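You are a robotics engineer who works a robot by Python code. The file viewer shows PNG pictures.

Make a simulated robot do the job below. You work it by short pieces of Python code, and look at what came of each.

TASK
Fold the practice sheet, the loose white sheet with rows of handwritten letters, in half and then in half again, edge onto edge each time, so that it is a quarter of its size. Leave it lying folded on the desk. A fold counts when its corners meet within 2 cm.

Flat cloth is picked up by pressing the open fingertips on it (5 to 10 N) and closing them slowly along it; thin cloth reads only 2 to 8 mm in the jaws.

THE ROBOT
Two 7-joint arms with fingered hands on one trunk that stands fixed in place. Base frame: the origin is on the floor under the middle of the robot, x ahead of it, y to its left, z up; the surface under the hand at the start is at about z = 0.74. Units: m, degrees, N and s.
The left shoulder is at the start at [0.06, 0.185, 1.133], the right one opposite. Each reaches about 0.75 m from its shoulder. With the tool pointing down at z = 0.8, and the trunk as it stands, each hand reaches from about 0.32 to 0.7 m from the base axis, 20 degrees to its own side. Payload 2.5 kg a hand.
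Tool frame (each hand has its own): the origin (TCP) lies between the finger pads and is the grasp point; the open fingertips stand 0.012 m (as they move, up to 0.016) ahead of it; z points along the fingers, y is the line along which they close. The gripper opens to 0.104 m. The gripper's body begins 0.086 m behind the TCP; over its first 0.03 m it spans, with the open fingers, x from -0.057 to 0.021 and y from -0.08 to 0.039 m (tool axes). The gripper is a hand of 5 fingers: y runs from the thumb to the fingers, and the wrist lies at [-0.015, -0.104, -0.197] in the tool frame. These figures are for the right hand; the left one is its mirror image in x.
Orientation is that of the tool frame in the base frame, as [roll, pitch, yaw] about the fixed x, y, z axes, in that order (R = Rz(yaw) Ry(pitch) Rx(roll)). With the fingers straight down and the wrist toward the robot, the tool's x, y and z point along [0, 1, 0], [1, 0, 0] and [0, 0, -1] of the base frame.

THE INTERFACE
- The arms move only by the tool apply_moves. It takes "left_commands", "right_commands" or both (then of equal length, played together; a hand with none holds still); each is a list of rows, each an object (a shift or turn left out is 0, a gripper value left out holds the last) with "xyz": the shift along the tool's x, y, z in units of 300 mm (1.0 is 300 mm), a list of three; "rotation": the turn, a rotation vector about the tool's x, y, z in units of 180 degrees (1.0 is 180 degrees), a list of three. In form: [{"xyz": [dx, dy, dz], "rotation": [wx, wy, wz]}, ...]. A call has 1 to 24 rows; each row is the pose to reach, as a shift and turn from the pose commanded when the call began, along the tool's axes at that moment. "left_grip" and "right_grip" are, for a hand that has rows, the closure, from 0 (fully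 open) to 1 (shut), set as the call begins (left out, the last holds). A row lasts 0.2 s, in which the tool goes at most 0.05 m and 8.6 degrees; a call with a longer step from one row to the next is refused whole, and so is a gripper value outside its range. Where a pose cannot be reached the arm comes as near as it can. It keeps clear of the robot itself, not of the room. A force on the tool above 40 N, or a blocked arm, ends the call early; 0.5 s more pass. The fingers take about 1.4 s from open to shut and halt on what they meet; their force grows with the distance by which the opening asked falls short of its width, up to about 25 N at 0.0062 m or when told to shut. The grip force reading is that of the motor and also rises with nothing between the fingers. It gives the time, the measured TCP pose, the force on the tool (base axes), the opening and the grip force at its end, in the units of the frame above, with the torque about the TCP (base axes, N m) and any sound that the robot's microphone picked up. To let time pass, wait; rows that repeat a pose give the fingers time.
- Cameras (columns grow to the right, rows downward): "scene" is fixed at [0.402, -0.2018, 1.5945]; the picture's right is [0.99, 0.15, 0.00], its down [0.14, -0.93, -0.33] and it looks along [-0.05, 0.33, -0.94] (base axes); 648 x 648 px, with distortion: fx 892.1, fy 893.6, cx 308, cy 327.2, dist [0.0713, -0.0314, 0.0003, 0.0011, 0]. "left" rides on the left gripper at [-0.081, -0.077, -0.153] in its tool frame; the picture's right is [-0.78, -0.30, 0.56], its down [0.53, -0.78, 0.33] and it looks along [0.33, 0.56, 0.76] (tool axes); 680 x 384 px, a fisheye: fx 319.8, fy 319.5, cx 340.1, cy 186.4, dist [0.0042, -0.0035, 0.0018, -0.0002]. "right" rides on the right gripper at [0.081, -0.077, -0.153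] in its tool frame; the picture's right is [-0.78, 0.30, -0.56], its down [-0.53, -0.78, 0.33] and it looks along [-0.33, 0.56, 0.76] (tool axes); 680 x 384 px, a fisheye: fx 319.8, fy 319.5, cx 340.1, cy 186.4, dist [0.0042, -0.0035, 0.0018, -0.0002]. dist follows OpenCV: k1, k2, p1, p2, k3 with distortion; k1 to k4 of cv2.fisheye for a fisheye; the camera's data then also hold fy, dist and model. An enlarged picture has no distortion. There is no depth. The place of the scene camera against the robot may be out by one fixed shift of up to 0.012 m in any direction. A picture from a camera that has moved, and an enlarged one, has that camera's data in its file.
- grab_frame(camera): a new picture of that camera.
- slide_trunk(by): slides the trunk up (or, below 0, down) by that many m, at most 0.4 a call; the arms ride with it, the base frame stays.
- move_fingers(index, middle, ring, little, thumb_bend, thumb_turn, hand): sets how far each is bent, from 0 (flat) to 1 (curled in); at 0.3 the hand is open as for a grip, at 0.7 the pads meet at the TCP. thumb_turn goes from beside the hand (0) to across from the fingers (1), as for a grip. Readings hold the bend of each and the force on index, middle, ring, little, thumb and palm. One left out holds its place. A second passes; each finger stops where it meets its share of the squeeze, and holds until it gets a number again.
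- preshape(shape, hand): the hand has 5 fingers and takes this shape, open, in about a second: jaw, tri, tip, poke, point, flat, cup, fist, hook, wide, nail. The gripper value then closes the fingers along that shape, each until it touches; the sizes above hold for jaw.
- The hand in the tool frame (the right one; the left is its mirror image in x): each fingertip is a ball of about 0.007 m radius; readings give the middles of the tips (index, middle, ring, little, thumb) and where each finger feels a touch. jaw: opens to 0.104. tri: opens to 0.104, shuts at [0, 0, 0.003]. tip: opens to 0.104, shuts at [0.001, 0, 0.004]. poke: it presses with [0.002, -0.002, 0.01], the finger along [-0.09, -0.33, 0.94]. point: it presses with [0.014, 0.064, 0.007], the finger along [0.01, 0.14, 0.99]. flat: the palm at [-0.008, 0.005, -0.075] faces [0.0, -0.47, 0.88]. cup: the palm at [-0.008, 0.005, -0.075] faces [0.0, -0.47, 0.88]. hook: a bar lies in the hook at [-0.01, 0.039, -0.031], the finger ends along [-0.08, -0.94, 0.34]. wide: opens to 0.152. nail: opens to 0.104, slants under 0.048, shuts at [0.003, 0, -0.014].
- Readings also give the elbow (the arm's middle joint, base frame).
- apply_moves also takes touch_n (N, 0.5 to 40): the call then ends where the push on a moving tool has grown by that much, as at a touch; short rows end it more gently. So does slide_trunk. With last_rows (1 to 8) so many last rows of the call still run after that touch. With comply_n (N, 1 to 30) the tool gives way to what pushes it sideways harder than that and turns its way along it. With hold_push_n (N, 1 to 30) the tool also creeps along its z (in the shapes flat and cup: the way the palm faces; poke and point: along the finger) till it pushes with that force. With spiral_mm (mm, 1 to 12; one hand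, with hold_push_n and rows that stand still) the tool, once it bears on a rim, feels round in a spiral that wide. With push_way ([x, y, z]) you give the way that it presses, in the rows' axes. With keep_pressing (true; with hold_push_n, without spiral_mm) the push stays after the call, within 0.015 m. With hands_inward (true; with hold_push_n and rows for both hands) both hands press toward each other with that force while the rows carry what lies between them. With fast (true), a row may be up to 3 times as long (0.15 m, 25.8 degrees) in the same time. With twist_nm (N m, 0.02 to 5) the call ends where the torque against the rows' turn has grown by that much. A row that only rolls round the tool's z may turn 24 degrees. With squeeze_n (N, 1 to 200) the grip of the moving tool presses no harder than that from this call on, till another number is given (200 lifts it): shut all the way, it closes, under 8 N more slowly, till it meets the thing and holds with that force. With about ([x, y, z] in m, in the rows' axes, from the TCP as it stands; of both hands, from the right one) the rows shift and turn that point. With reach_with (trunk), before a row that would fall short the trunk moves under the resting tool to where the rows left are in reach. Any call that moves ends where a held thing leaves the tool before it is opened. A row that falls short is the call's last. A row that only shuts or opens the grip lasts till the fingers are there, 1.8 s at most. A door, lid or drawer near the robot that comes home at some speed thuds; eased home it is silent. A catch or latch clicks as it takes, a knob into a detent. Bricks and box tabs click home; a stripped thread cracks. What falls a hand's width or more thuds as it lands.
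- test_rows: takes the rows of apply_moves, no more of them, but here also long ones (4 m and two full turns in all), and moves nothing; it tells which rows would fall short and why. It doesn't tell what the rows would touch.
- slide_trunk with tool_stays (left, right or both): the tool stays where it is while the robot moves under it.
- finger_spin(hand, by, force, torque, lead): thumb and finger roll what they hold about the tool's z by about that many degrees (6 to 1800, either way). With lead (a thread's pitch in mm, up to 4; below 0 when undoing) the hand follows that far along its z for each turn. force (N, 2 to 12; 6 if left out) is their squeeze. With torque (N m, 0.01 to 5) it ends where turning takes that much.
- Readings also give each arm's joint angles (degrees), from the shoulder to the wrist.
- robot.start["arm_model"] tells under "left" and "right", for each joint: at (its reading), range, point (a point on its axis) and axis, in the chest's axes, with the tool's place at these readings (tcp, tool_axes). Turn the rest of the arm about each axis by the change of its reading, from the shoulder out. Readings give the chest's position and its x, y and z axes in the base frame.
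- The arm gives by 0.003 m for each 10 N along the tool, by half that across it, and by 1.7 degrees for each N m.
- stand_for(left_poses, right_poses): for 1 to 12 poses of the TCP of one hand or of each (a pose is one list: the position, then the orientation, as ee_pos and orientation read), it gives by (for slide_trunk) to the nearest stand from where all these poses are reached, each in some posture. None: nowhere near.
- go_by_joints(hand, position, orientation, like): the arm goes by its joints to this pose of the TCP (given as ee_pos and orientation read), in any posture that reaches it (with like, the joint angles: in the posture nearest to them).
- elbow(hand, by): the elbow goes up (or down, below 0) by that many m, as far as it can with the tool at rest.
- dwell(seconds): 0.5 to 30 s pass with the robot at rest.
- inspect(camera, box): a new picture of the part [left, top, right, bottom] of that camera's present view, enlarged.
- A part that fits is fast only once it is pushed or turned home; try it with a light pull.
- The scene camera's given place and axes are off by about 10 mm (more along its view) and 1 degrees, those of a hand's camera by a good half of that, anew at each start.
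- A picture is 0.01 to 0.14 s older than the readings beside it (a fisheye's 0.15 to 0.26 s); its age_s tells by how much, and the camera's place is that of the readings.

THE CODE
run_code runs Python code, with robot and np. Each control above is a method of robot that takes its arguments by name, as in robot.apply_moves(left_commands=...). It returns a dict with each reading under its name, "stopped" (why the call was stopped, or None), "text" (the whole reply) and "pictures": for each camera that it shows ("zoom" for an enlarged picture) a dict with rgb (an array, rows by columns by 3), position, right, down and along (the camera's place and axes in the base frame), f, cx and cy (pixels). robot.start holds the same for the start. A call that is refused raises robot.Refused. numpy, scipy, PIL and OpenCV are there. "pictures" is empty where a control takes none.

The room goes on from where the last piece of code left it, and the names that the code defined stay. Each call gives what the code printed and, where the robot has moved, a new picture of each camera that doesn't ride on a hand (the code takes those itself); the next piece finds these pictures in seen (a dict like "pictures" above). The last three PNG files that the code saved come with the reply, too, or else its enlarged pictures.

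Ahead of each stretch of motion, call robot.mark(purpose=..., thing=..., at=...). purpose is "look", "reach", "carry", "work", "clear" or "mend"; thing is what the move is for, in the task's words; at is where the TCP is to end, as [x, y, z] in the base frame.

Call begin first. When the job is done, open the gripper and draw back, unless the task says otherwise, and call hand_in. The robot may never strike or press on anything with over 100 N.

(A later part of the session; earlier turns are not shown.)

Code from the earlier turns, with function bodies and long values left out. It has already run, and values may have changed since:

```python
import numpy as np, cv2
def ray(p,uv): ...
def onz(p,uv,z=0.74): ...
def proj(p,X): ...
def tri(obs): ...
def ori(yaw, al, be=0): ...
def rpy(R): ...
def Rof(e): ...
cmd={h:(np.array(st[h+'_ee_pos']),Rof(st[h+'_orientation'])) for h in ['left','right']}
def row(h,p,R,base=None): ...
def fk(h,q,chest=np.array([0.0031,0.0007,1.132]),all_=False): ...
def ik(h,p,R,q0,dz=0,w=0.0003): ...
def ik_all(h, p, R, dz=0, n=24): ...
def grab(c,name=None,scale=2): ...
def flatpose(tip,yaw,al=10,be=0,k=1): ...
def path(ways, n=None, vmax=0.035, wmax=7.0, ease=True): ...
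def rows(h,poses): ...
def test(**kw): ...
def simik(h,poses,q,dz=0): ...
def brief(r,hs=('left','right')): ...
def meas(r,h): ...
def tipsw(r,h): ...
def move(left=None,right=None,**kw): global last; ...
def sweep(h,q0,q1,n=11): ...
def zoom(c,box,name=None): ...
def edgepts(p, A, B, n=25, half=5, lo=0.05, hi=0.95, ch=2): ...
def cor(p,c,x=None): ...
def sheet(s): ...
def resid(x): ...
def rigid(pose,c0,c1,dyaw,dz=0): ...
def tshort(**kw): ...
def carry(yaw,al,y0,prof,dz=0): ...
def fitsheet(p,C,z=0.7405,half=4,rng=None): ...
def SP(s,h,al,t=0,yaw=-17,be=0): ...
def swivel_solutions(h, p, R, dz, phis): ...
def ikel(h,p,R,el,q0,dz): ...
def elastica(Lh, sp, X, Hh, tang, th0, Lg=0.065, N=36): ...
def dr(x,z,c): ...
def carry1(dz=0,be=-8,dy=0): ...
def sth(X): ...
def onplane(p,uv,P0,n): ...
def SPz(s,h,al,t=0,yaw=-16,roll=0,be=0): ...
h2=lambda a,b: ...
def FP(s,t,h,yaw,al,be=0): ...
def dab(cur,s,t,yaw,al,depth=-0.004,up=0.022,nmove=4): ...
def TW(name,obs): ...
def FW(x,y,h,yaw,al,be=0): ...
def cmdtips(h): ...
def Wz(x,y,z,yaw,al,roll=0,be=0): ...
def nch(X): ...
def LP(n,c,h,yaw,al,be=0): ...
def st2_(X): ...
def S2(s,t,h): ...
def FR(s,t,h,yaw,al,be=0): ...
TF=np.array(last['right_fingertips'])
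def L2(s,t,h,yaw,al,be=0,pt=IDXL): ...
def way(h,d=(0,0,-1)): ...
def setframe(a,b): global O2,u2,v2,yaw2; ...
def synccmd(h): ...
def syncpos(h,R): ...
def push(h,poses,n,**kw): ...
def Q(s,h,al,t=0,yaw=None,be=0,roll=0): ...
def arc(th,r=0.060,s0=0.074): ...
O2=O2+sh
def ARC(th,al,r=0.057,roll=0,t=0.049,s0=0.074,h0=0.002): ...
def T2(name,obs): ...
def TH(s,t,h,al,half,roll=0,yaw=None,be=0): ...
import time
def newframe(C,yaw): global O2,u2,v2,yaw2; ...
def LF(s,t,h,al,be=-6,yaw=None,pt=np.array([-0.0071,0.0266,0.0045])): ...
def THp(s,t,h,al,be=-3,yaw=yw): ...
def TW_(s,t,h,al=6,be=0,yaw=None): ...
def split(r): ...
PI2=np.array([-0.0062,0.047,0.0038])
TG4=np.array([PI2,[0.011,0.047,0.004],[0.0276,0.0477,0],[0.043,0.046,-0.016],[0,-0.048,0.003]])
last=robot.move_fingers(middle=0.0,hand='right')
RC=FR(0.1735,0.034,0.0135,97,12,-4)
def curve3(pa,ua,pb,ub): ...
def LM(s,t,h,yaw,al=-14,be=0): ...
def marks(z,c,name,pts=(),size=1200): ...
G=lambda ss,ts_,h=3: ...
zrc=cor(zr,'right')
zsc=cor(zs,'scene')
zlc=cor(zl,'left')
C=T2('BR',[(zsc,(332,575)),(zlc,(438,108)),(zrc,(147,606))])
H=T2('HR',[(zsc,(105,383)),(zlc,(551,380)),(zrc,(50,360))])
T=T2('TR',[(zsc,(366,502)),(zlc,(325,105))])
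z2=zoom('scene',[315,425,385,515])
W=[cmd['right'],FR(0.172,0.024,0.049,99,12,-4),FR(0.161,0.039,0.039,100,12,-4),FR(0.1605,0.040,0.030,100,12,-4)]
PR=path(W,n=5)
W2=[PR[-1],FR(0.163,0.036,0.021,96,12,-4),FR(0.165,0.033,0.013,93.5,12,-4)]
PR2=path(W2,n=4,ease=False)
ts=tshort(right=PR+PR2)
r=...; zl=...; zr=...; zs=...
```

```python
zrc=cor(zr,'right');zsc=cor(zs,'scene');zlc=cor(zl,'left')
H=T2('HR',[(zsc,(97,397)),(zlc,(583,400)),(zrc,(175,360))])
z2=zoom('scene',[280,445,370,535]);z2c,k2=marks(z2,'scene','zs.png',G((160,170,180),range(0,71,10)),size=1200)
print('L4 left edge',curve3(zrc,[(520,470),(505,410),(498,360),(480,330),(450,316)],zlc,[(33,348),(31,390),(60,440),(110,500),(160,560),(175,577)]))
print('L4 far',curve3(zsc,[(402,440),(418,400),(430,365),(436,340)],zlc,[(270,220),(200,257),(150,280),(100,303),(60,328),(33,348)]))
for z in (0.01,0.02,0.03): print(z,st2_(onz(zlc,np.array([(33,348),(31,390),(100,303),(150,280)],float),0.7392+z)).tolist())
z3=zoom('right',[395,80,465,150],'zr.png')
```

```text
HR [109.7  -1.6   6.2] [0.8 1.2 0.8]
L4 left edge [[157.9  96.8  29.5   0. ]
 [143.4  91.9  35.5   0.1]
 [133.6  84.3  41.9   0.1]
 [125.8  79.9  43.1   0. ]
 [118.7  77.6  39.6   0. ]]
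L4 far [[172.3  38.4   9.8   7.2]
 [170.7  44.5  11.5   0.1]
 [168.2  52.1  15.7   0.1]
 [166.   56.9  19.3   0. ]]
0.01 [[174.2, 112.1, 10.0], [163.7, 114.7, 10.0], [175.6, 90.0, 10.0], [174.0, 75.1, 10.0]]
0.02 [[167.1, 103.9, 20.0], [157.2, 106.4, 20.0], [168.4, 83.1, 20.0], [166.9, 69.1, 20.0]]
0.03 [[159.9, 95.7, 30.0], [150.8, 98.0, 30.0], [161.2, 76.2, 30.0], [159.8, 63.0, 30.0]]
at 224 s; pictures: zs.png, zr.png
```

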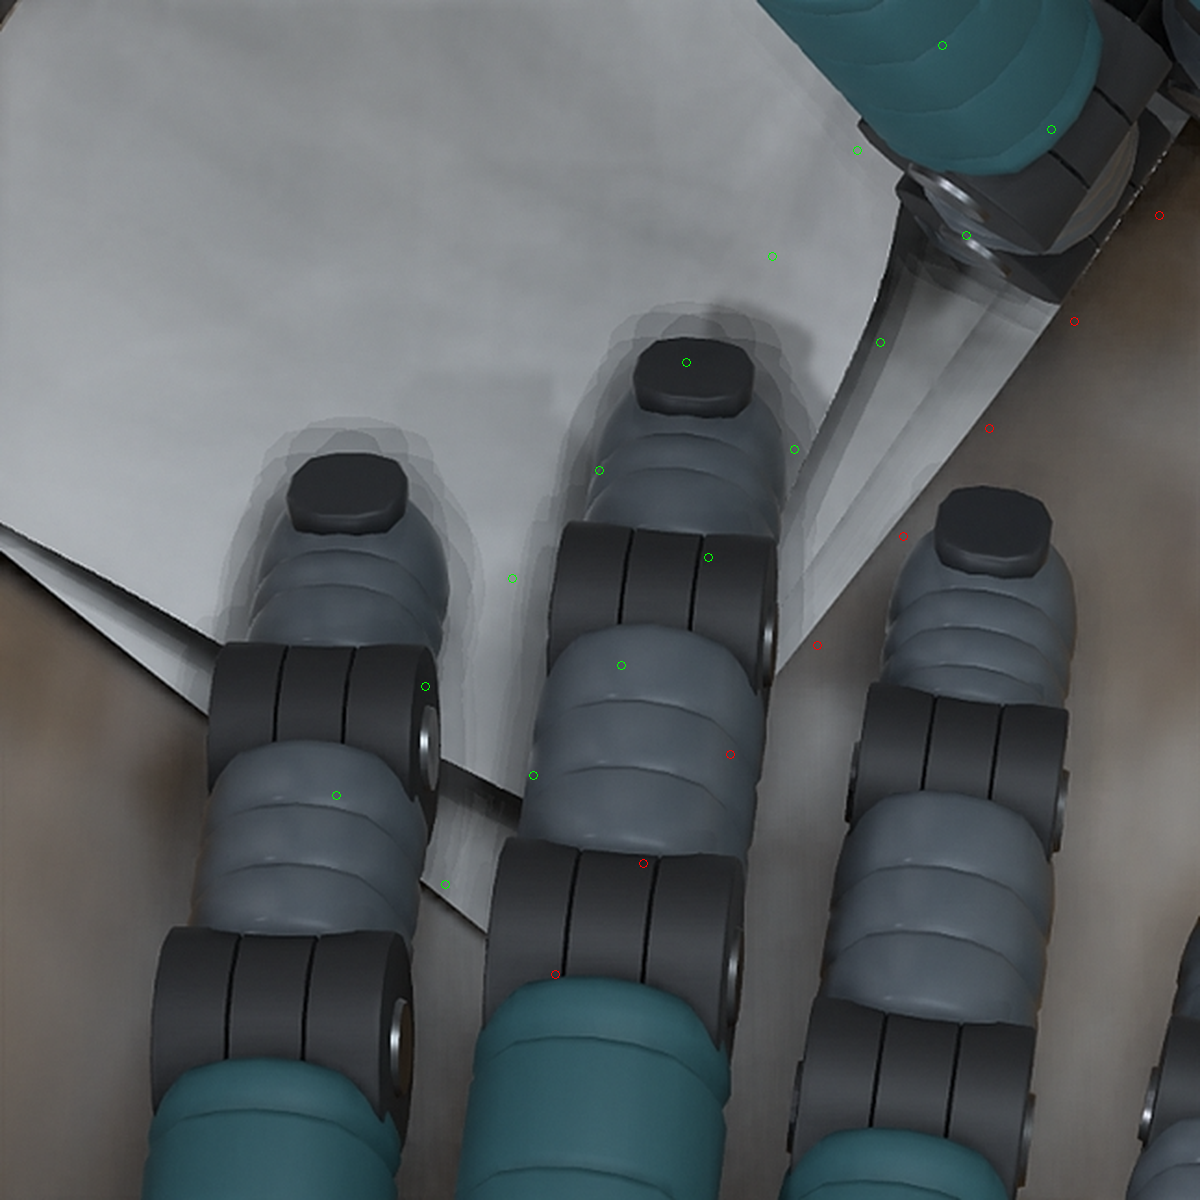

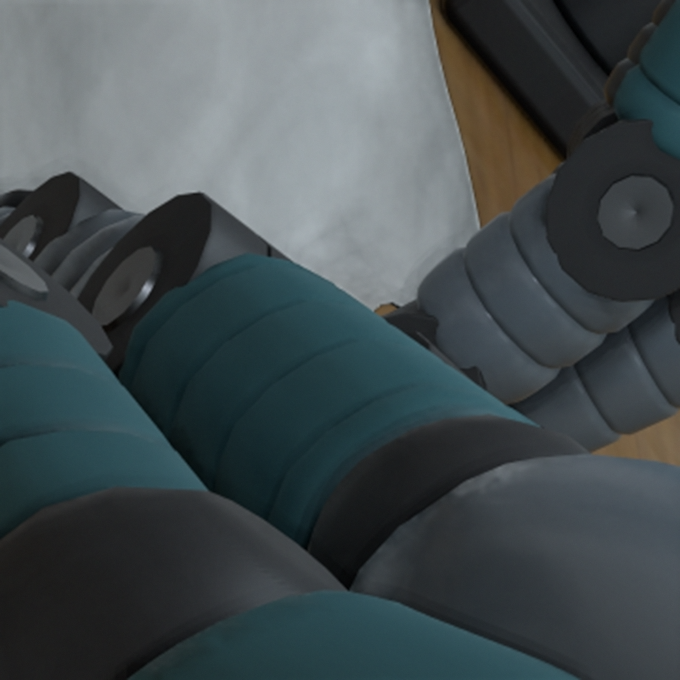

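```python
syncpos('left',ori(-24,-3,0));c0=cmd['left'][0]+cmd['left'][1]@PI2;print(st2_(c0),st2_(cmdtips('left')))
fw=ori(-24,0)[:,1]
PP=[]
for a in (-6,-10,-14,-18,-20):
    R=ori(-24,a,0);PP.append((c0+fw*0.008*np.radians(-3-a)-R@PI2,R))
ts=tshort(left=PP);print(ts)
if ts.startswith('every'):
    robot.mark(purpose='work',thing='lower half of the practice sheet',at=[float(x) for x in PP[-1][0]])
    r=push('left',PP+[PP[-1]],6.5,keep_pressing=True)
    time.sleep(0.4)
    print(st2_(tipsw(r,'left')),st2_(tipsw(r,'right')))
    zl=zoom('left',[270,100,470,300],'zl.png')
    zr=zoom('right',[315,20,495,165],'zr.png');zs=zoom('scene',[240,375,400,535],'zs.png')
```

```text
[[166.3  63.1   5.5]] [[166.2  63.    5.8]
 [164.2  80.4   5.8]
 [164.1  96.5   8.8]
 [164.  112.6  23.8]
 [ 71.   59.7  10.8]]
every row is in reach
t 226.2 stopped None
left [0.3652, -0.0057, 0.7657] [-161.6, 0.2, 66.1] F [-1.6, 1.5, 10.3] T [-0.15, -0.42, -0.02] w 0.0797 g 0.1 ff [0.0, 0.0, 0.0, 0.0, 0.1, 0.0] q [75.9, 15.7, -119.4, 96.0, 49.3, -53.3, 77.1]
right [0.3789, -0.1516, 0.709] [168.0, 4.0, -176.5] F [0.8, 0.8, -0.5] T [0.09, -0.01, 0.03] w 0.0388 g 0.0 ff [0.1, 0.0, 0.0, 0.1, 0.0, 0.1] q [20.5, 33.0, -33.7, 63.3, -86.0, 69.3, 75.3]
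["left joints allow a turn about the tool's z of: [30.0, -90.0]", 'chest position: [0.0016, -0.0014, 1.1962]']
[[170.8  62.9   7.9]
 [168.7  80.6   8.3]
 [170.7  96.4  11.3]
 [174.5 113.2  25. ]
 [ 81.8  60.2  38.5]] [[151.7  11.3  13.9]
 [165.5  32.3  12.6]
 [188.6  37.6  16.3]
 [220.   28.1  25.6]
 [151.7 -41.   24.4]]
at 226 s; pictures: scene, zl.png, zr.png, zs.png
```

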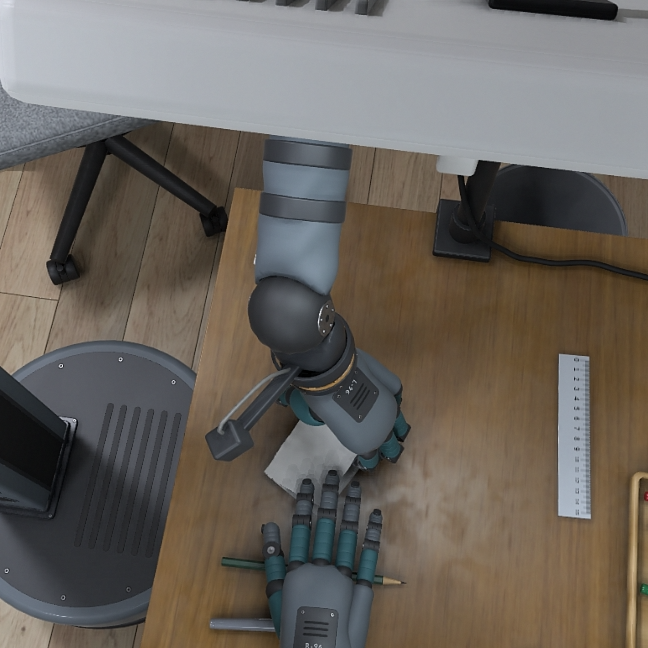

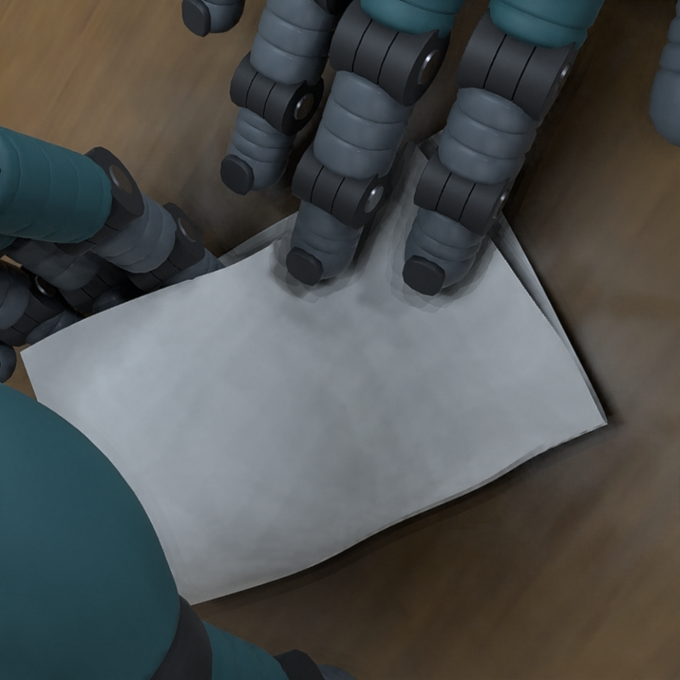

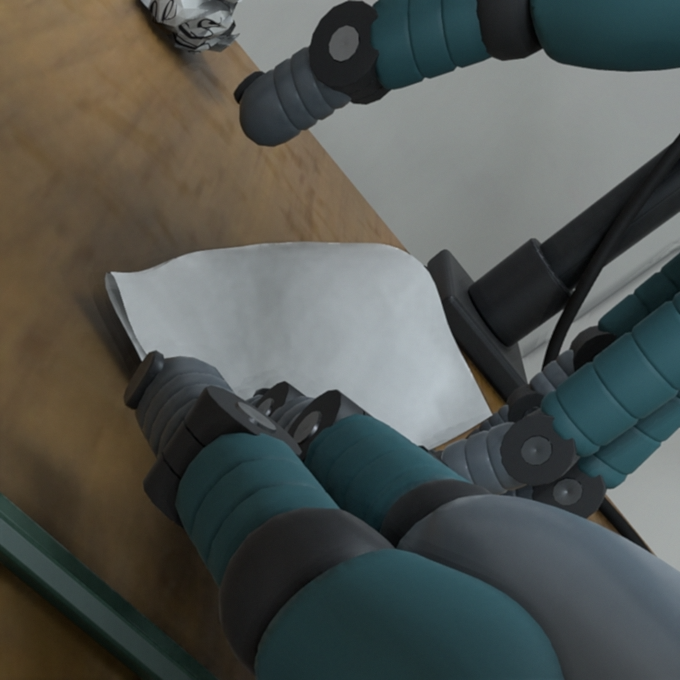

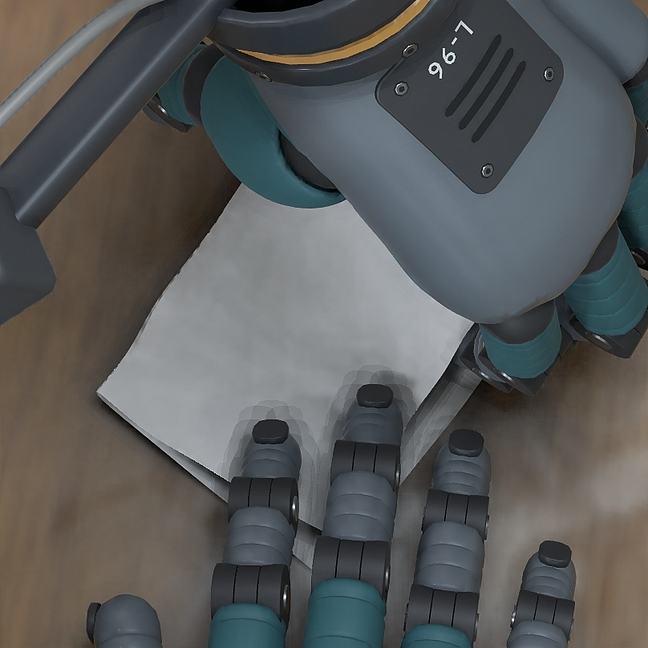

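```python
zrc=cor(zr,'right');zsc=cor(zs,'scene');zlc=cor(zl,'left')
T2('L4',[(zlc,(21,350)),(zrc,(492,413))])
robot.mark(purpose='work',thing='top half of the practice sheet',at=[float(x) for x in FR(0.168,0.026,0.008,87,12,-4)[0]])
r=push('right',[FR(0.165,0.033,0.010,93.5,12,-4)]*3,3)
hh=st2_(cmd['right'][0]+cmd['right'][1]@TF[1])[0];print(hh,st2_(tipsw(r,'right')))
P3=FR((hh[0]+3.2)/1e3,(hh[1]-6.5)/1e3,hh[2]/1e3,87,12,-4)
r=push('right',path([cmd['right'],P3],n=5,ease=False),3)
time.sleep(0.4)
print(st2_(tipsw(r,'left')),st2_(tipsw(r,'right')))
zl=zoom('left',[270,100,470,300],'zl.png')
zr=zoom('right',[315,20,495,165],'zr.png');zs=zoom('scene',[240,375,400,535]);zsc,ks=marks(zs,'scene','zs.png',G((106,180),range(0,111,20)))
```

```text
L4 [168.3  94.8  37.2] [0.4 0.4]
t 226.9 stopped None
left [0.3646, -0.0048, 0.7678] [-161.2, 0.2, 66.0] F [-2.7, 1.0, 7.4] T [-0.13, -0.22, 0.01] w 0.0816 g 0.1 ff [0.0, 0.0, 0.1, 0.1, 0.0, 0.0] q [76.1, 15.7, -119.3, 96.1, 50.0, -53.5, 76.8]
right [0.3783, -0.1505, 0.7045] [167.8, 4.0, -176.5] F [0.3, -0.2, 0.6] T [0.15, 0.0, 0.07] w 0.0388 g 0.0 ff [0.0, 0.0, 0.0, 0.0, 0.0, 0.1] q [20.7, 32.4, -33.8, 61.7, -85.8, 69.3, 74.0]
["right joints allow a turn about the tool's z of: [90.0, -220.0]", 'chest position: [0.0015, -0.0014, 1.1962]']
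[164.5  33.2   8. ] [[150.6  11.8   9.7]
 [163.1  33.8   8.8]
 [187.6  38.1  12.2]
 [219.1  28.6  21.4]
 [150.7 -40.5  20.1]]
t 228.3 stopped None
left [0.3659, -0.0053, 0.7675] [-161.2, 0.2, 66.2] F [-0.5, 0.7, 7.1] T [-0.07, -0.33, -0.04] w 0.0814 g 0.0 ff [0.0, 0.0, 0.1, 0.1, 0.0, 0.1] q [76.1, 15.6, -119.2, 95.8, 50.1, -53.4, 76.6]
right [0.3674, -0.1577, 0.7031] [167.9, 4.0, 176.9] F [-0.1, 1.3, 1.6] T [0.11, -0.02, 0.03] w 0.0388 g 0.0 ff [0.0, 0.0, 0.0, 0.0, 0.1, 0.0] q [13.7, 35.9, -31.3, 69.9, -85.4, 62.6, 79.6]
["right joints allow a turn about the tool's z of: [90.0, -220.0]", 'chest position: [0.0017, -0.0014, 1.1963]']
[[173.7  64.2   8.9]
 [170.3  81.8   9.3]
 [171.   97.2  12.8]
 [174.8 114.   26.4]
 [ 82.3  60.9  40.6]] [[152.8   6.9   8.2]
 [167.2  28.2   8.1]
 [192.5  28.7  10.6]
 [222.7  15.7  19.9]
 [146.9 -45.1  18.6]]
at 228 s; pictures: scene, zl.png, zr.png, zs.png
```

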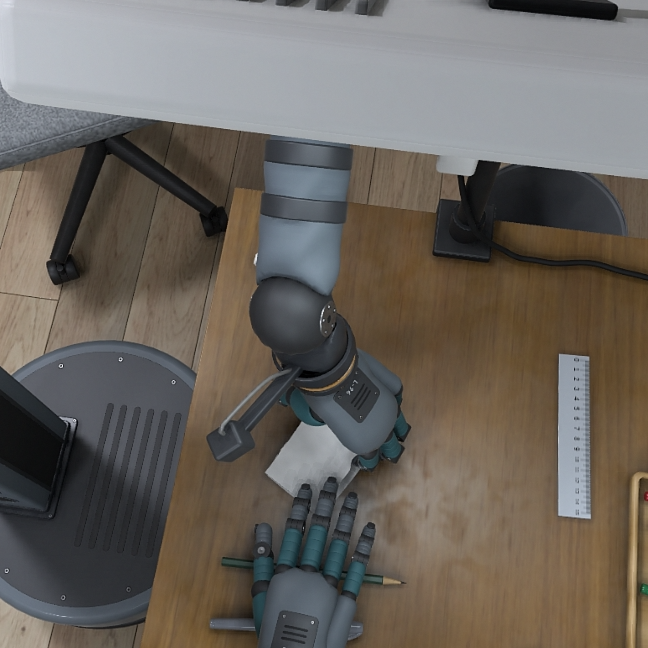

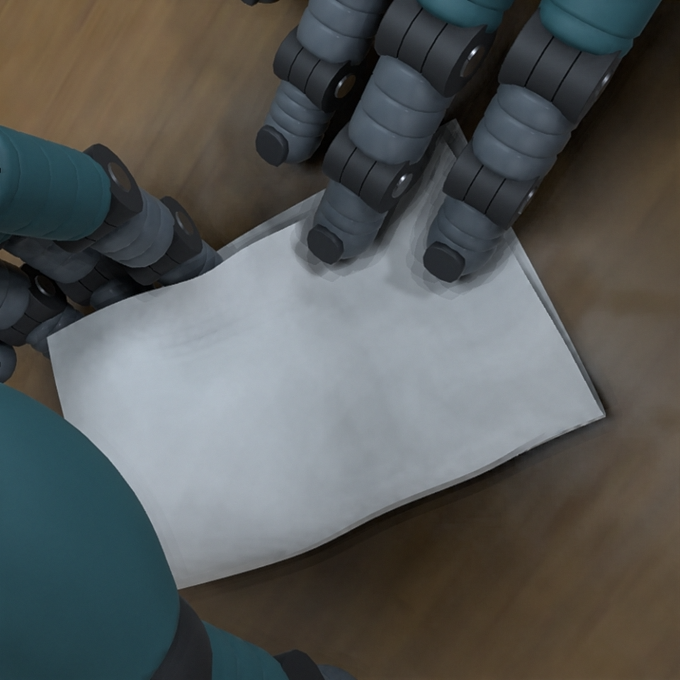

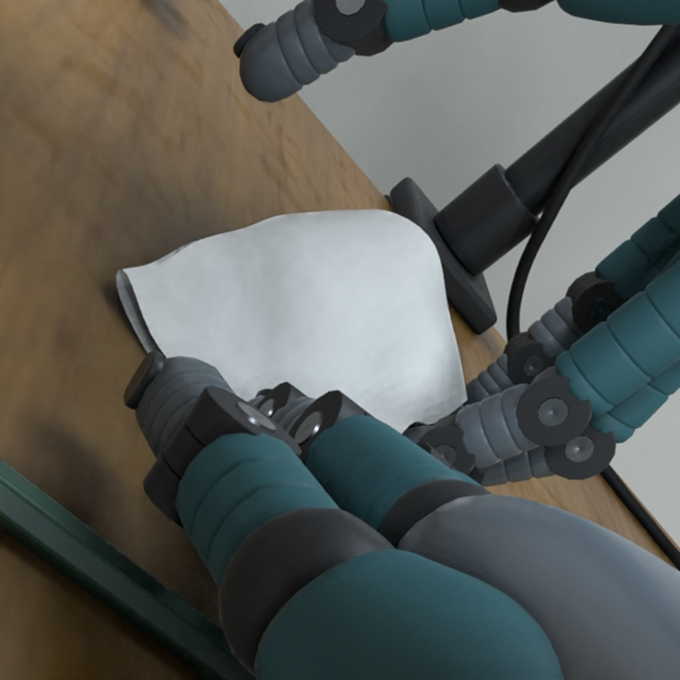

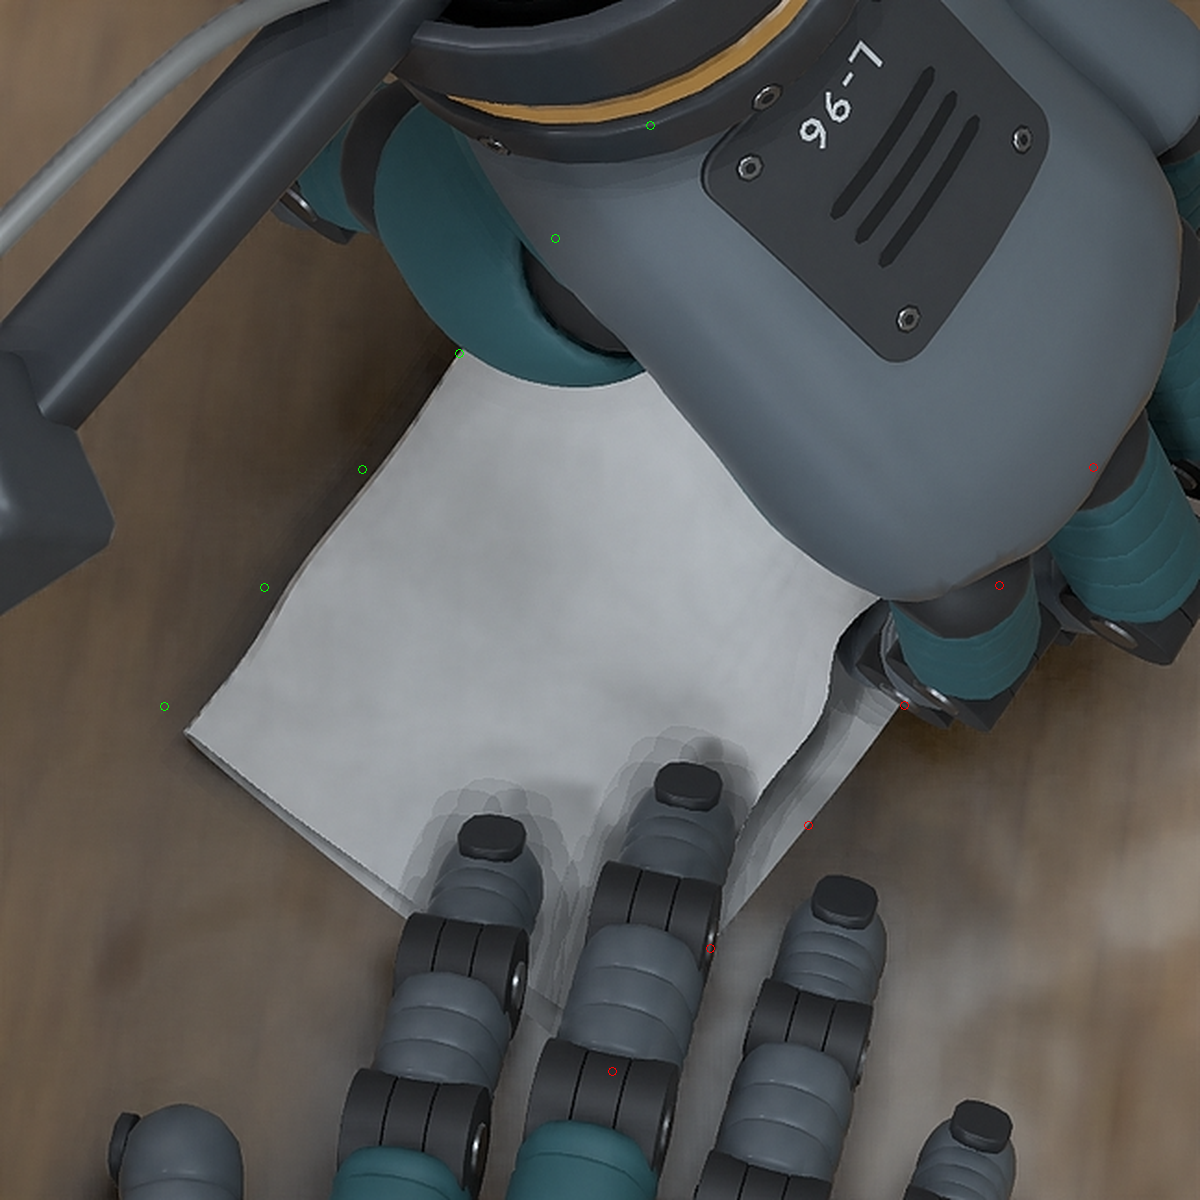

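```python
robot.mark(purpose='work',thing='top half of the practice sheet',at=[float(x) for x in cmd['right'][0]])
r=push('right',[cmd['right']]*5,8,keep_pressing=True)
print(st2_(tipsw(r,'right')))
Rl=ori(-24,-20,0);syncpos('left',Rl);c0=st2_(cmd['left'][0]+Rl@PI2)[0];print(c0)
def LI(s,t,h,yaw,al=-14,be=0): return LF(s/1e3,t/1e3,h/1e3,al,be,yaw=yaw,pt=PI2)
W=[LI(c0[0]+1.5,c0[1]+1,12.5,-24,-20),LI(184,67,16,-24,-19),LI(196,70,26,-24,-17),LI(198,72,50,-24,-14)]
PL=[W[0]]+path(W,n=5)
ts=tshort(left=PL);print(ts)
robot.mark(purpose='clear',thing='lower half of the practice sheet',at=[float(x) for x in PL[-1][0]])
r=move(left=PL)
time.sleep(0.5)
print(st2_(tipsw(r,'left')),st2_(tipsw(r,'right')))
zl=zoom('left',[280,110,500,330],'zl.png')
zr=zoom('right',[315,20,495,165],'zr.png');zs=zoom('scene',[240,375,400,535],'zs.png')
```

```text
t 229.6 stopped None
left [0.366, -0.0053, 0.7672] [-161.2, 0.1, 66.1] F [0.6, 1.0, 6.5] T [-0.07, -0.22, 0.03] w 0.0804 g 0.1 ff [0.0, 0.0, 0.0, 0.0, 0.1, 0.0] q [76.1, 15.6, -119.3, 95.7, 50.1, -53.4, 76.6]
right [0.3665, -0.1572, 0.6992] [167.0, 4.1, 176.8] F [-0.9, -1.2, 5.6] T [0.56, -0.06, 0.02] w 0.0395 g 0.0 ff [0.0, 0.0, 0.0, 0.1, 0.1, 0.0] q [13.9, 35.2, -30.9, 67.9, -84.4, 63.0, 77.5]
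["right joints allow a turn about the tool's z of: [90.0, -220.0]", 'chest position: [0.0015, -0.0018, 1.1963]']
[[150.7   6.8   7.6]
 [167.   28.2   7.8]
 [191.8  28.    8.2]
 [222.   14.8  17.1]
 [146.2 -45.9  15.3]]
[169.2  63.1   5.2]
every row is in reach
t 232.0 stopped None
left [0.3907, -0.009, 0.8026] [-166.4, 0.2, 65.8] F [-0.1, 0.1, 0.2] T [0.03, -0.02, 0.0] w 0.0808 g 0.0 ff [0.0, 0.0, 0.1, 0.1, 0.1, 0.0] q [79.8, 18.4, -116.3, 100.1, 47.9, -55.0, 77.2]
right [0.3685, -0.1572, 0.6975] [166.6, 4.2, 176.9] F [-0.6, -1.8, 7.2] T [0.78, -0.06, 0.09] w 0.0395 g 0.9 ff [0.0, 0.0, 0.3, 0.0, 0.1, 0.0] q [14.1, 34.7, -30.8, 66.8, -83.9, 63.4, 76.3]
["left joints allow a turn about the tool's z of: [30.0, -100.0]", 'chest position: [0.002, -0.0018, 1.1963]']
[[197.6  73.6  48.6]
 [195.3  90.9  48.4]
 [195.7 106.3  52. ]
 [198.4 122.9  66.2]
 [104.6  70.3  71.5]] [[152.6   7.4   6.9]
 [167.9  29.2   7.4]
 [193.4  28.7   7.1]
 [223.6  15.5  15.9]
 [147.9 -45.4  13.9]]
at 232 s; pictures: scene, zl.png, zr.png, zs.png
```

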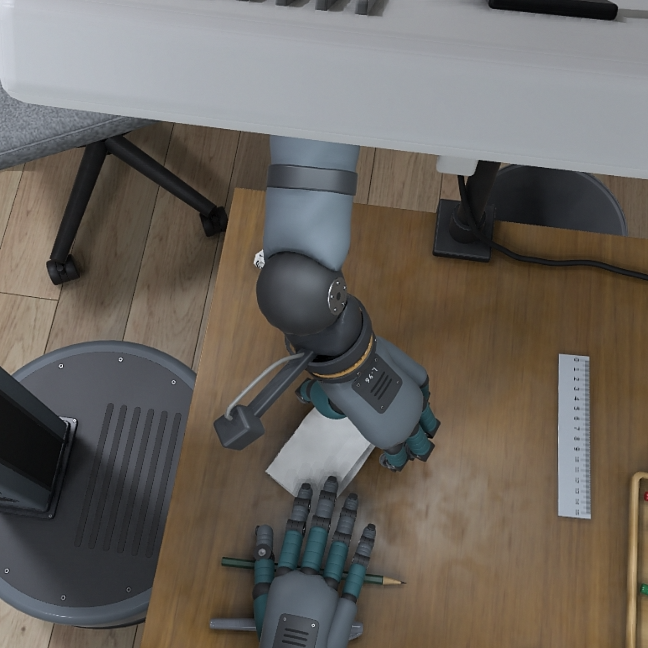

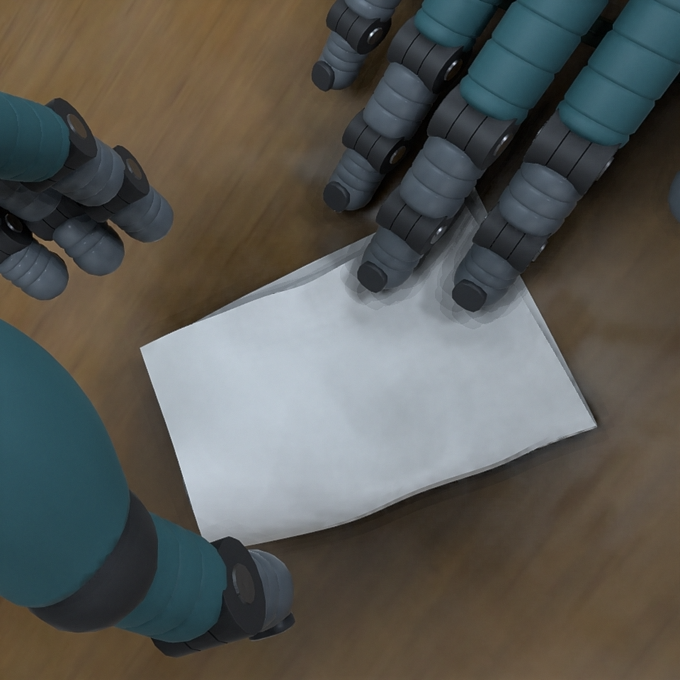

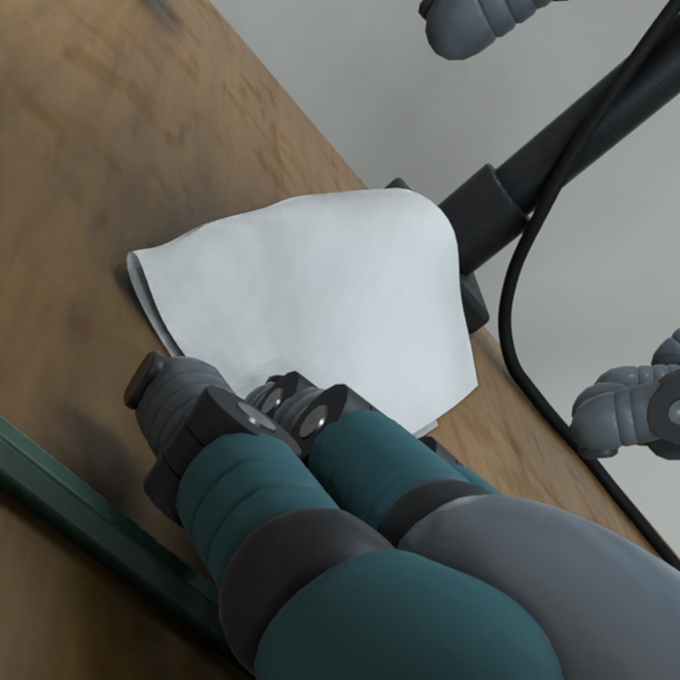

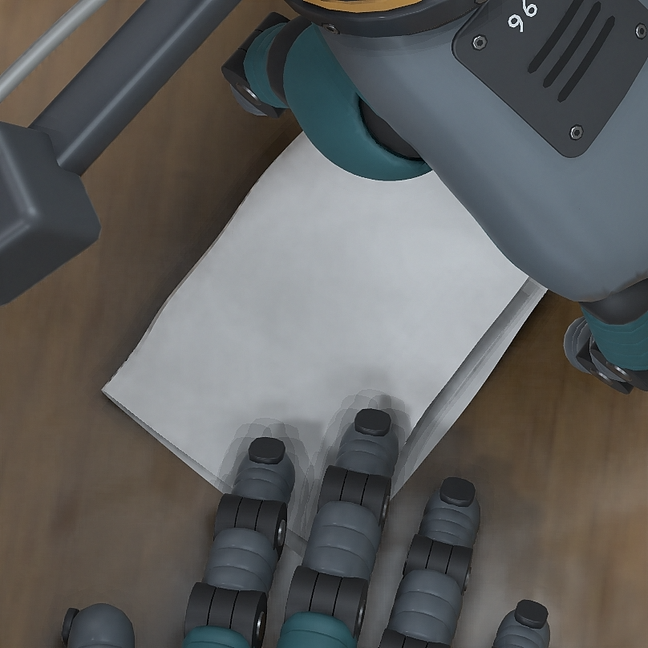

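```python
zrc=cor(zr,'right');zsc=cor(zs,'scene');zlc=cor(zl,'left')
T2('L4',[(zlc,(140,348)),(zrc,(478,385))])
T2('HR',[(zsc,(102,391)),(zlc,(597,427)),(zrc,(129,253))])
print('L4 left edge',curve3(zrc,[(478,385),(468,335),(461,285),(457,240),(440,207),(410,190)],zlc,[(140,348),(160,410),(180,470),(200,535),(203,560)]))
print('L4 far',curve3(zsc,[(407,440),(435,395),(465,360),(500,315),(527,280)],zlc,[(360,257),(320,277),(270,296),(200,320),(140,348)]))
print('L1 far',st2_(onz(zsc,np.array([(393,497),(430,450),(480,385),(520,330),(547,290)],float),0.7392+0.002)))
print('L1 far',curve3(zsc,[(430,450),(480,385),(520,330),(547,290)],zlc,[(372,236),(320,259),(270,283),(200,320)]))
print('hinge',curve3(zsc,[(102,391),(135,345),(170,295),(210,245),(250,190),(300,133)],zlc,[(597,427),(540,450),(480,472),(420,493),(350,520),(250,545),(200,555)]))
print(st2_(onz(zrc,np.array([(438,427),(436,421)],float),0.7392+0.004)),st2_(onz(zrc,np.array([(438,427),(436,421)],float),0.7392+0.012)))
```

```text
L4 [172.9  98.3  27.5] [1. 1.]
HR [110.5  -0.4   5.9] [0.3 1.3 1.3]
L4 left edge [[172.9  98.3  27.5   2. ]
 [161.7  95.4  33.3   0.1]
 [150.4  92.7  39.    0.1]
 [141.1  90.   44.5   0.1]
 [132.1  89.6  45.7   0. ]
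 [123.5  91.8  42.1   0. ]]
L4 far [[173.6  37.    2.    0.1]
 [172.6  48.8   6.7   0.1]
 [173.1  59.5   8.3   0. ]
 [173.5  72.1  13.9   0.1]
 [173.8  81.9  18.4   0.1]]
L1 far [[179.4  24.3   2. ]
 [179.3  38.5   2. ]
 [179.   58.1   2. ]
 [178.2  74.6   2. ]
 [177.3  86.4   2. ]]
L1 far [[178.9  39.1  -2.    0.1]
 [178.8  58.4   0.2   0.1]
 [178.2  74.7   1.6   0. ]
 [177.5  86.1   3.2   0.1]]
hinge [[109.    0.8  -1.8   0.1]
 [108.8  13.7   2.6   0.1]
 [109.2  27.1  11.8   0.2]
 [109.4  41.9  14.7   0. ]
 [109.4  57.3  20.4   0.1]
 [111.1  74.2  27.6   0. ]]
[[176.9 142.    4. ]
 [175.  144.6   4. ]] [[176.8 104.9  12. ]
 [175.1 107.2  12. ]]
at 232 s; pictures: none, as the robot has not moved
```

```python
z4=zoom('left',[385,155,485,255]);z4c,k4=marks(z4,'left','zl.png',G((110,170,180),(0,10,20),2))
z3=zoom('right',[335,70,395,130],'zr.png')
z2=zoom('scene',[255,425,345,515]);z2c,k2=marks(z2,'scene','zs.png',G((98,105,112),range(0,71,10)),size=1200)
```

```text
at 232 s; pictures: zl.png, zr.png, zs.png
```

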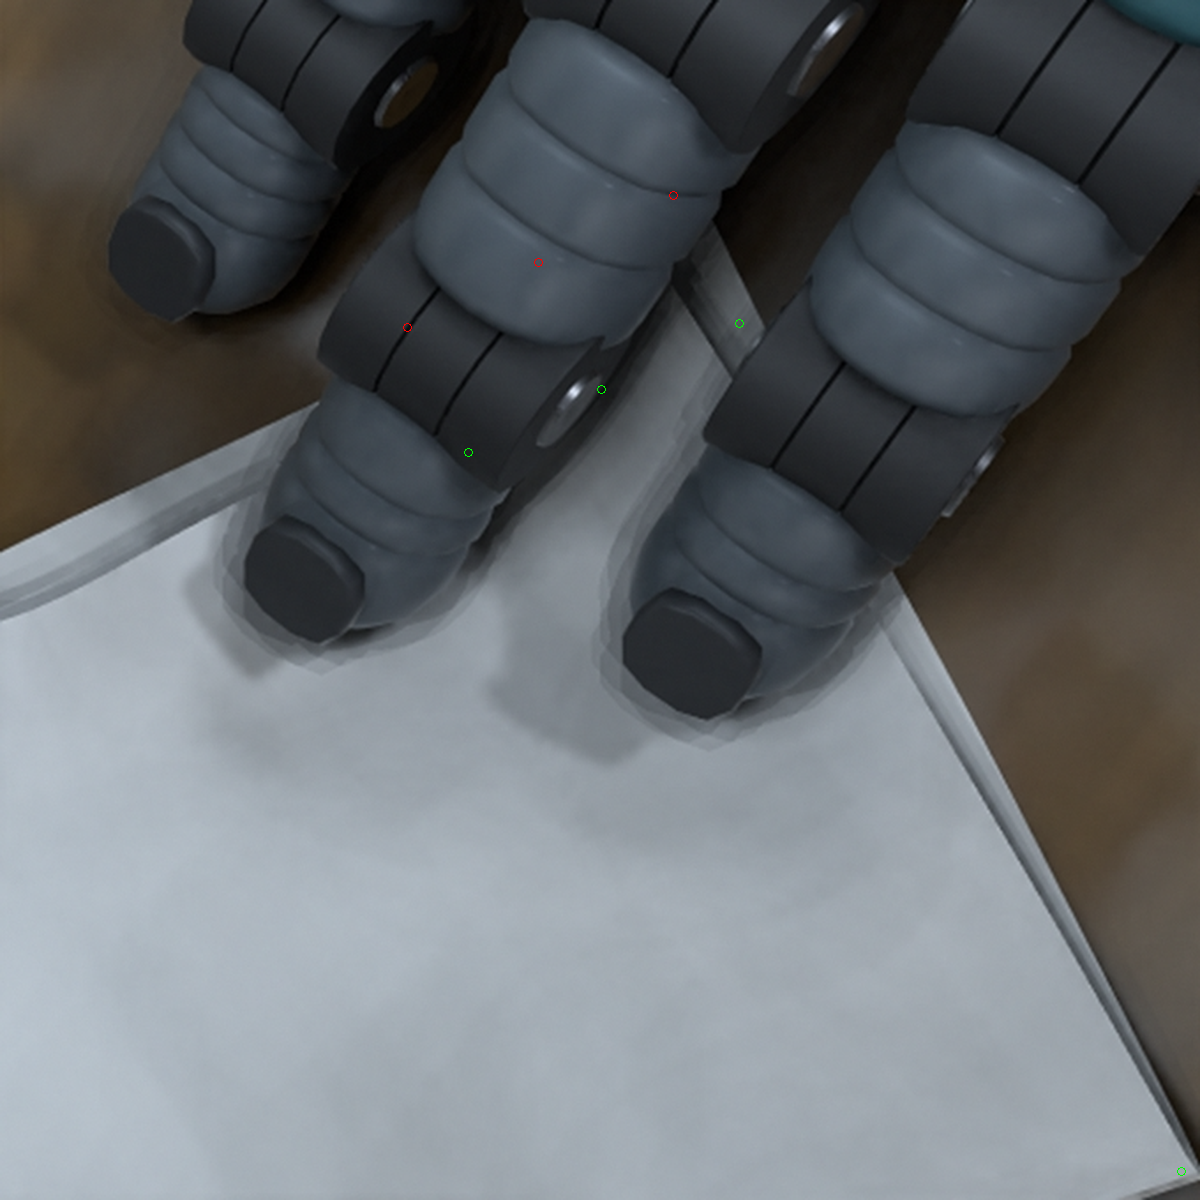

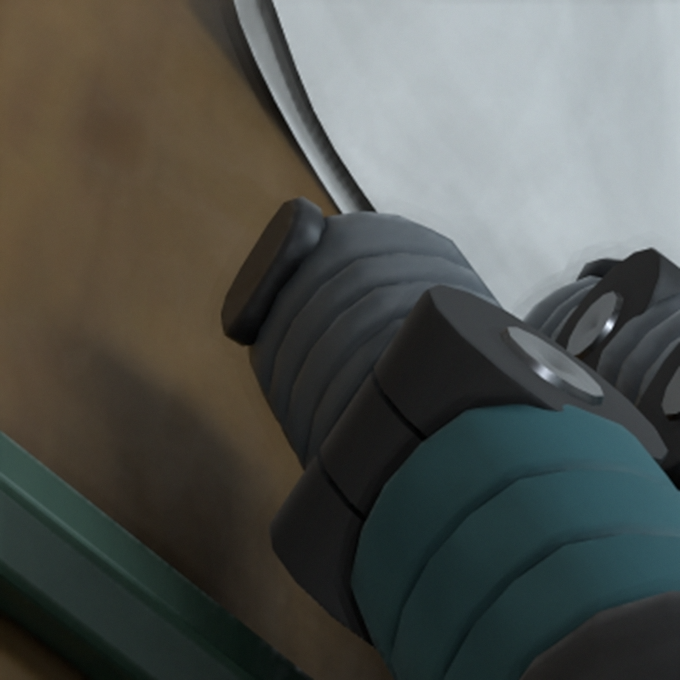

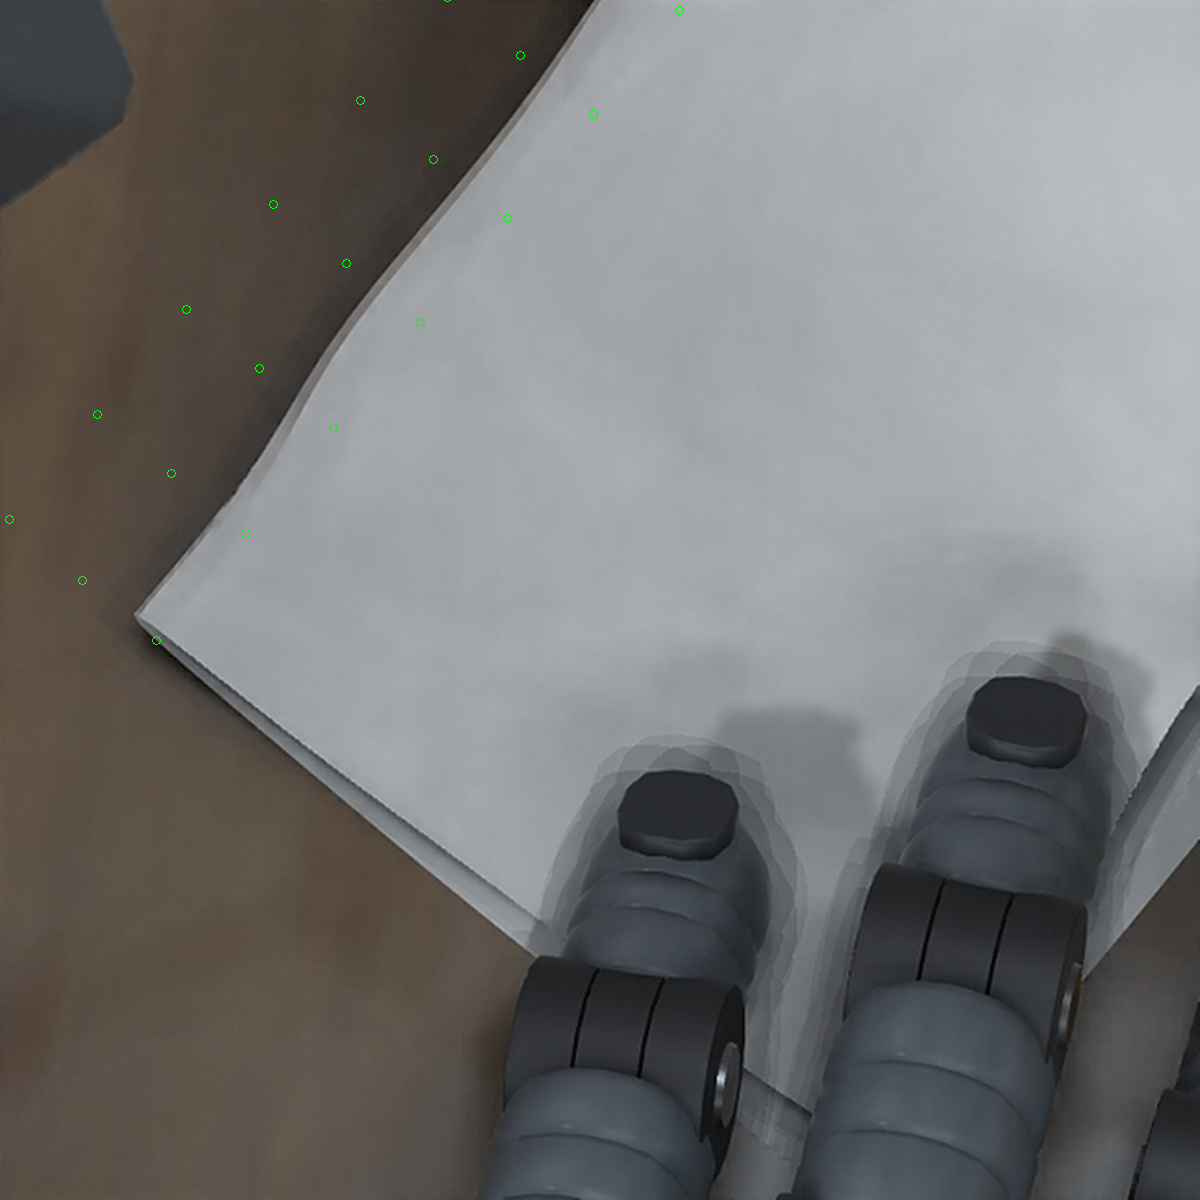

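```python
def D(s,t,h,yaw=-30,al=-6,be=1.5): return LM(s,t,h,yaw,al,be)
W=[cmd['left'],D(175,84,62,-26,-11,1),D(140,76,60,-29,-7),D(130,75,47),D(129,80,24),D(128,82,11)]
PL=path(W,n=11)
print(tshort(left=PL))
for p,R in PL: print(st2_(p+TG4@R.T)[[0,1,2,4]].tolist())
for t in (97,63,31):
    for al in (-6,-14):
        print(t,al,tshort(left=[D(111,t,8,al=al)]))
```

```text
every row is in reach
[[191.1, 70.3, 55.4], [189.4, 87.4, 55.3], [189.4, 104.1, 59.1], [98.5, 67.5, 77.6]]
[[182.7, 68.3, 60.2], [181.3, 85.5, 60.2], [181.4, 102.1, 64.2], [89.8, 66.6, 80.6]]
[[173.0, 66.1, 62.2], [171.8, 83.2, 62.3], [172.1, 99.8, 66.4], [79.6, 65.6, 80.5]]
[[161.1, 63.2, 62.3], [160.2, 80.4, 62.5], [160.7, 97.0, 66.8], [67.3, 64.3, 78.5]]
[[148.9, 60.4, 61.4], [148.3, 77.6, 61.6], [149.0, 94.1, 65.9], [54.7, 63.1, 75.4]]
[[138.7, 58.5, 59.0], [138.4, 75.7, 59.3], [139.3, 92.2, 63.6], [44.4, 62.8, 71.3]]
[[130.8, 57.5, 49.4], [130.7, 74.7, 49.6], [131.8, 91.2, 54.0], [36.4, 63.0, 60.4]]
[[129.5, 59.6, 38.8], [129.5, 76.8, 39.0], [130.6, 93.3, 43.4], [35.1, 65.5, 49.5]]
[[129.3, 62.0, 28.1], [129.2, 79.2, 28.3], [130.3, 95.7, 32.7], [34.9, 67.7, 38.9]]
[[128.7, 63.6, 18.7], [128.6, 80.8, 19.0], [129.7, 97.3, 23.3], [34.3, 69.3, 29.6]]
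[[128.1, 64.8, 10.7], [128.0, 82.0, 11.0], [129.1, 98.5, 15.3], [33.7, 70.5, 21.6]]
97 -6 every row is in reach
97 -14 every row is in reach
63 -6 every row is in reach
63 -14 every row is in reach
31 -6 every row is in reach
31 -14 every row is in reach
at 232 s; pictures: scene
```

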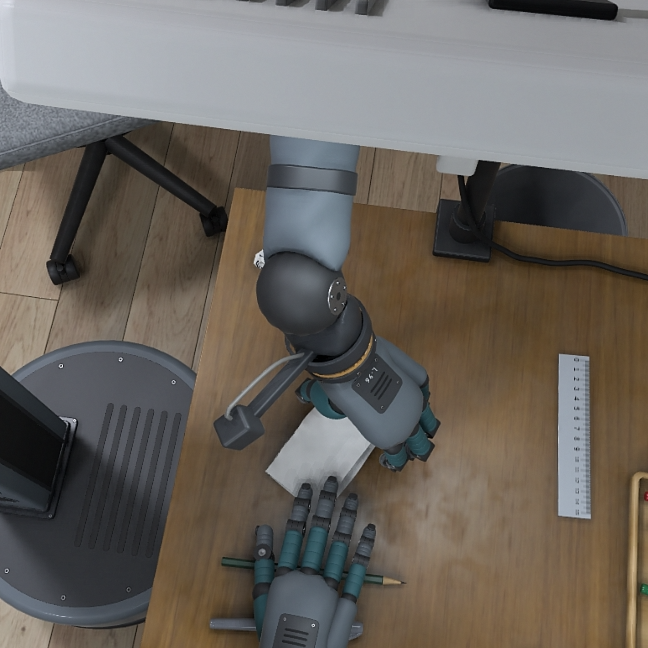

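```python
robot.mark(purpose='work',thing='second fold of the practice sheet',at=[float(x) for x in PL[-1][0]])
r=move(left=PL)
time.sleep(0.4)
print(st2_(tipsw(r,'left')),st2_(tipsw(r,'right')))
zl=zoom('left',[250,70,470,290]);zlc,kl=marks(zl,'left','zl.png',G((105,180),range(0,111,20)))
zr=zoom('right',[315,20,495,165],'zr.png');zs=zoom('scene',[240,375,400,535]);zsc,ks=marks(zs,'scene','zs.png',G((105,180),range(0,111,20)))
```

```text
t 234.6 stopped None
left [0.3266, 0.024, 0.7592] [-174.8, -1.5, 59.7] F [0.5, -0.1, 3.6] T [-0.09, -0.17, -0.03] w 0.08 g 0.1 ff [0.1, 0.0, 0.0, 0.0, 0.0, 0.0] q [69.7, 26.7, -124.1, 113.7, 14.6, -58.4, 91.1]
right [0.3684, -0.1569, 0.6975] [166.6, 4.2, 176.9] F [0.3, 0.4, 7.5] T [0.75, 0.0, 0.05] w 0.0397 g 0.5 ff [0.0, 0.1, 0.4, 0.0, 0.0, 0.0] q [14.1, 34.9, -30.8, 67.2, -84.0, 63.3, 76.8]
["left joints allow a turn about the tool's z of: [50.0, -120.0]", 'chest position: [0.0024, -0.0005, 1.1944]']
[[127.   65.4  11.8]
 [126.5  82.9  12. ]
 [128.   98.   16.4]
 [130.3 113.8  31.4]
 [ 31.8  71.7  21. ]] [[152.4   7.6   6.9]
 [167.7  29.4   7.4]
 [193.2  28.9   7.1]
 [223.4  15.7  15.9]
 [147.7 -45.2  13.9]]
at 235 s; pictures: scene, zl.png, zr.png, zs.png
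```

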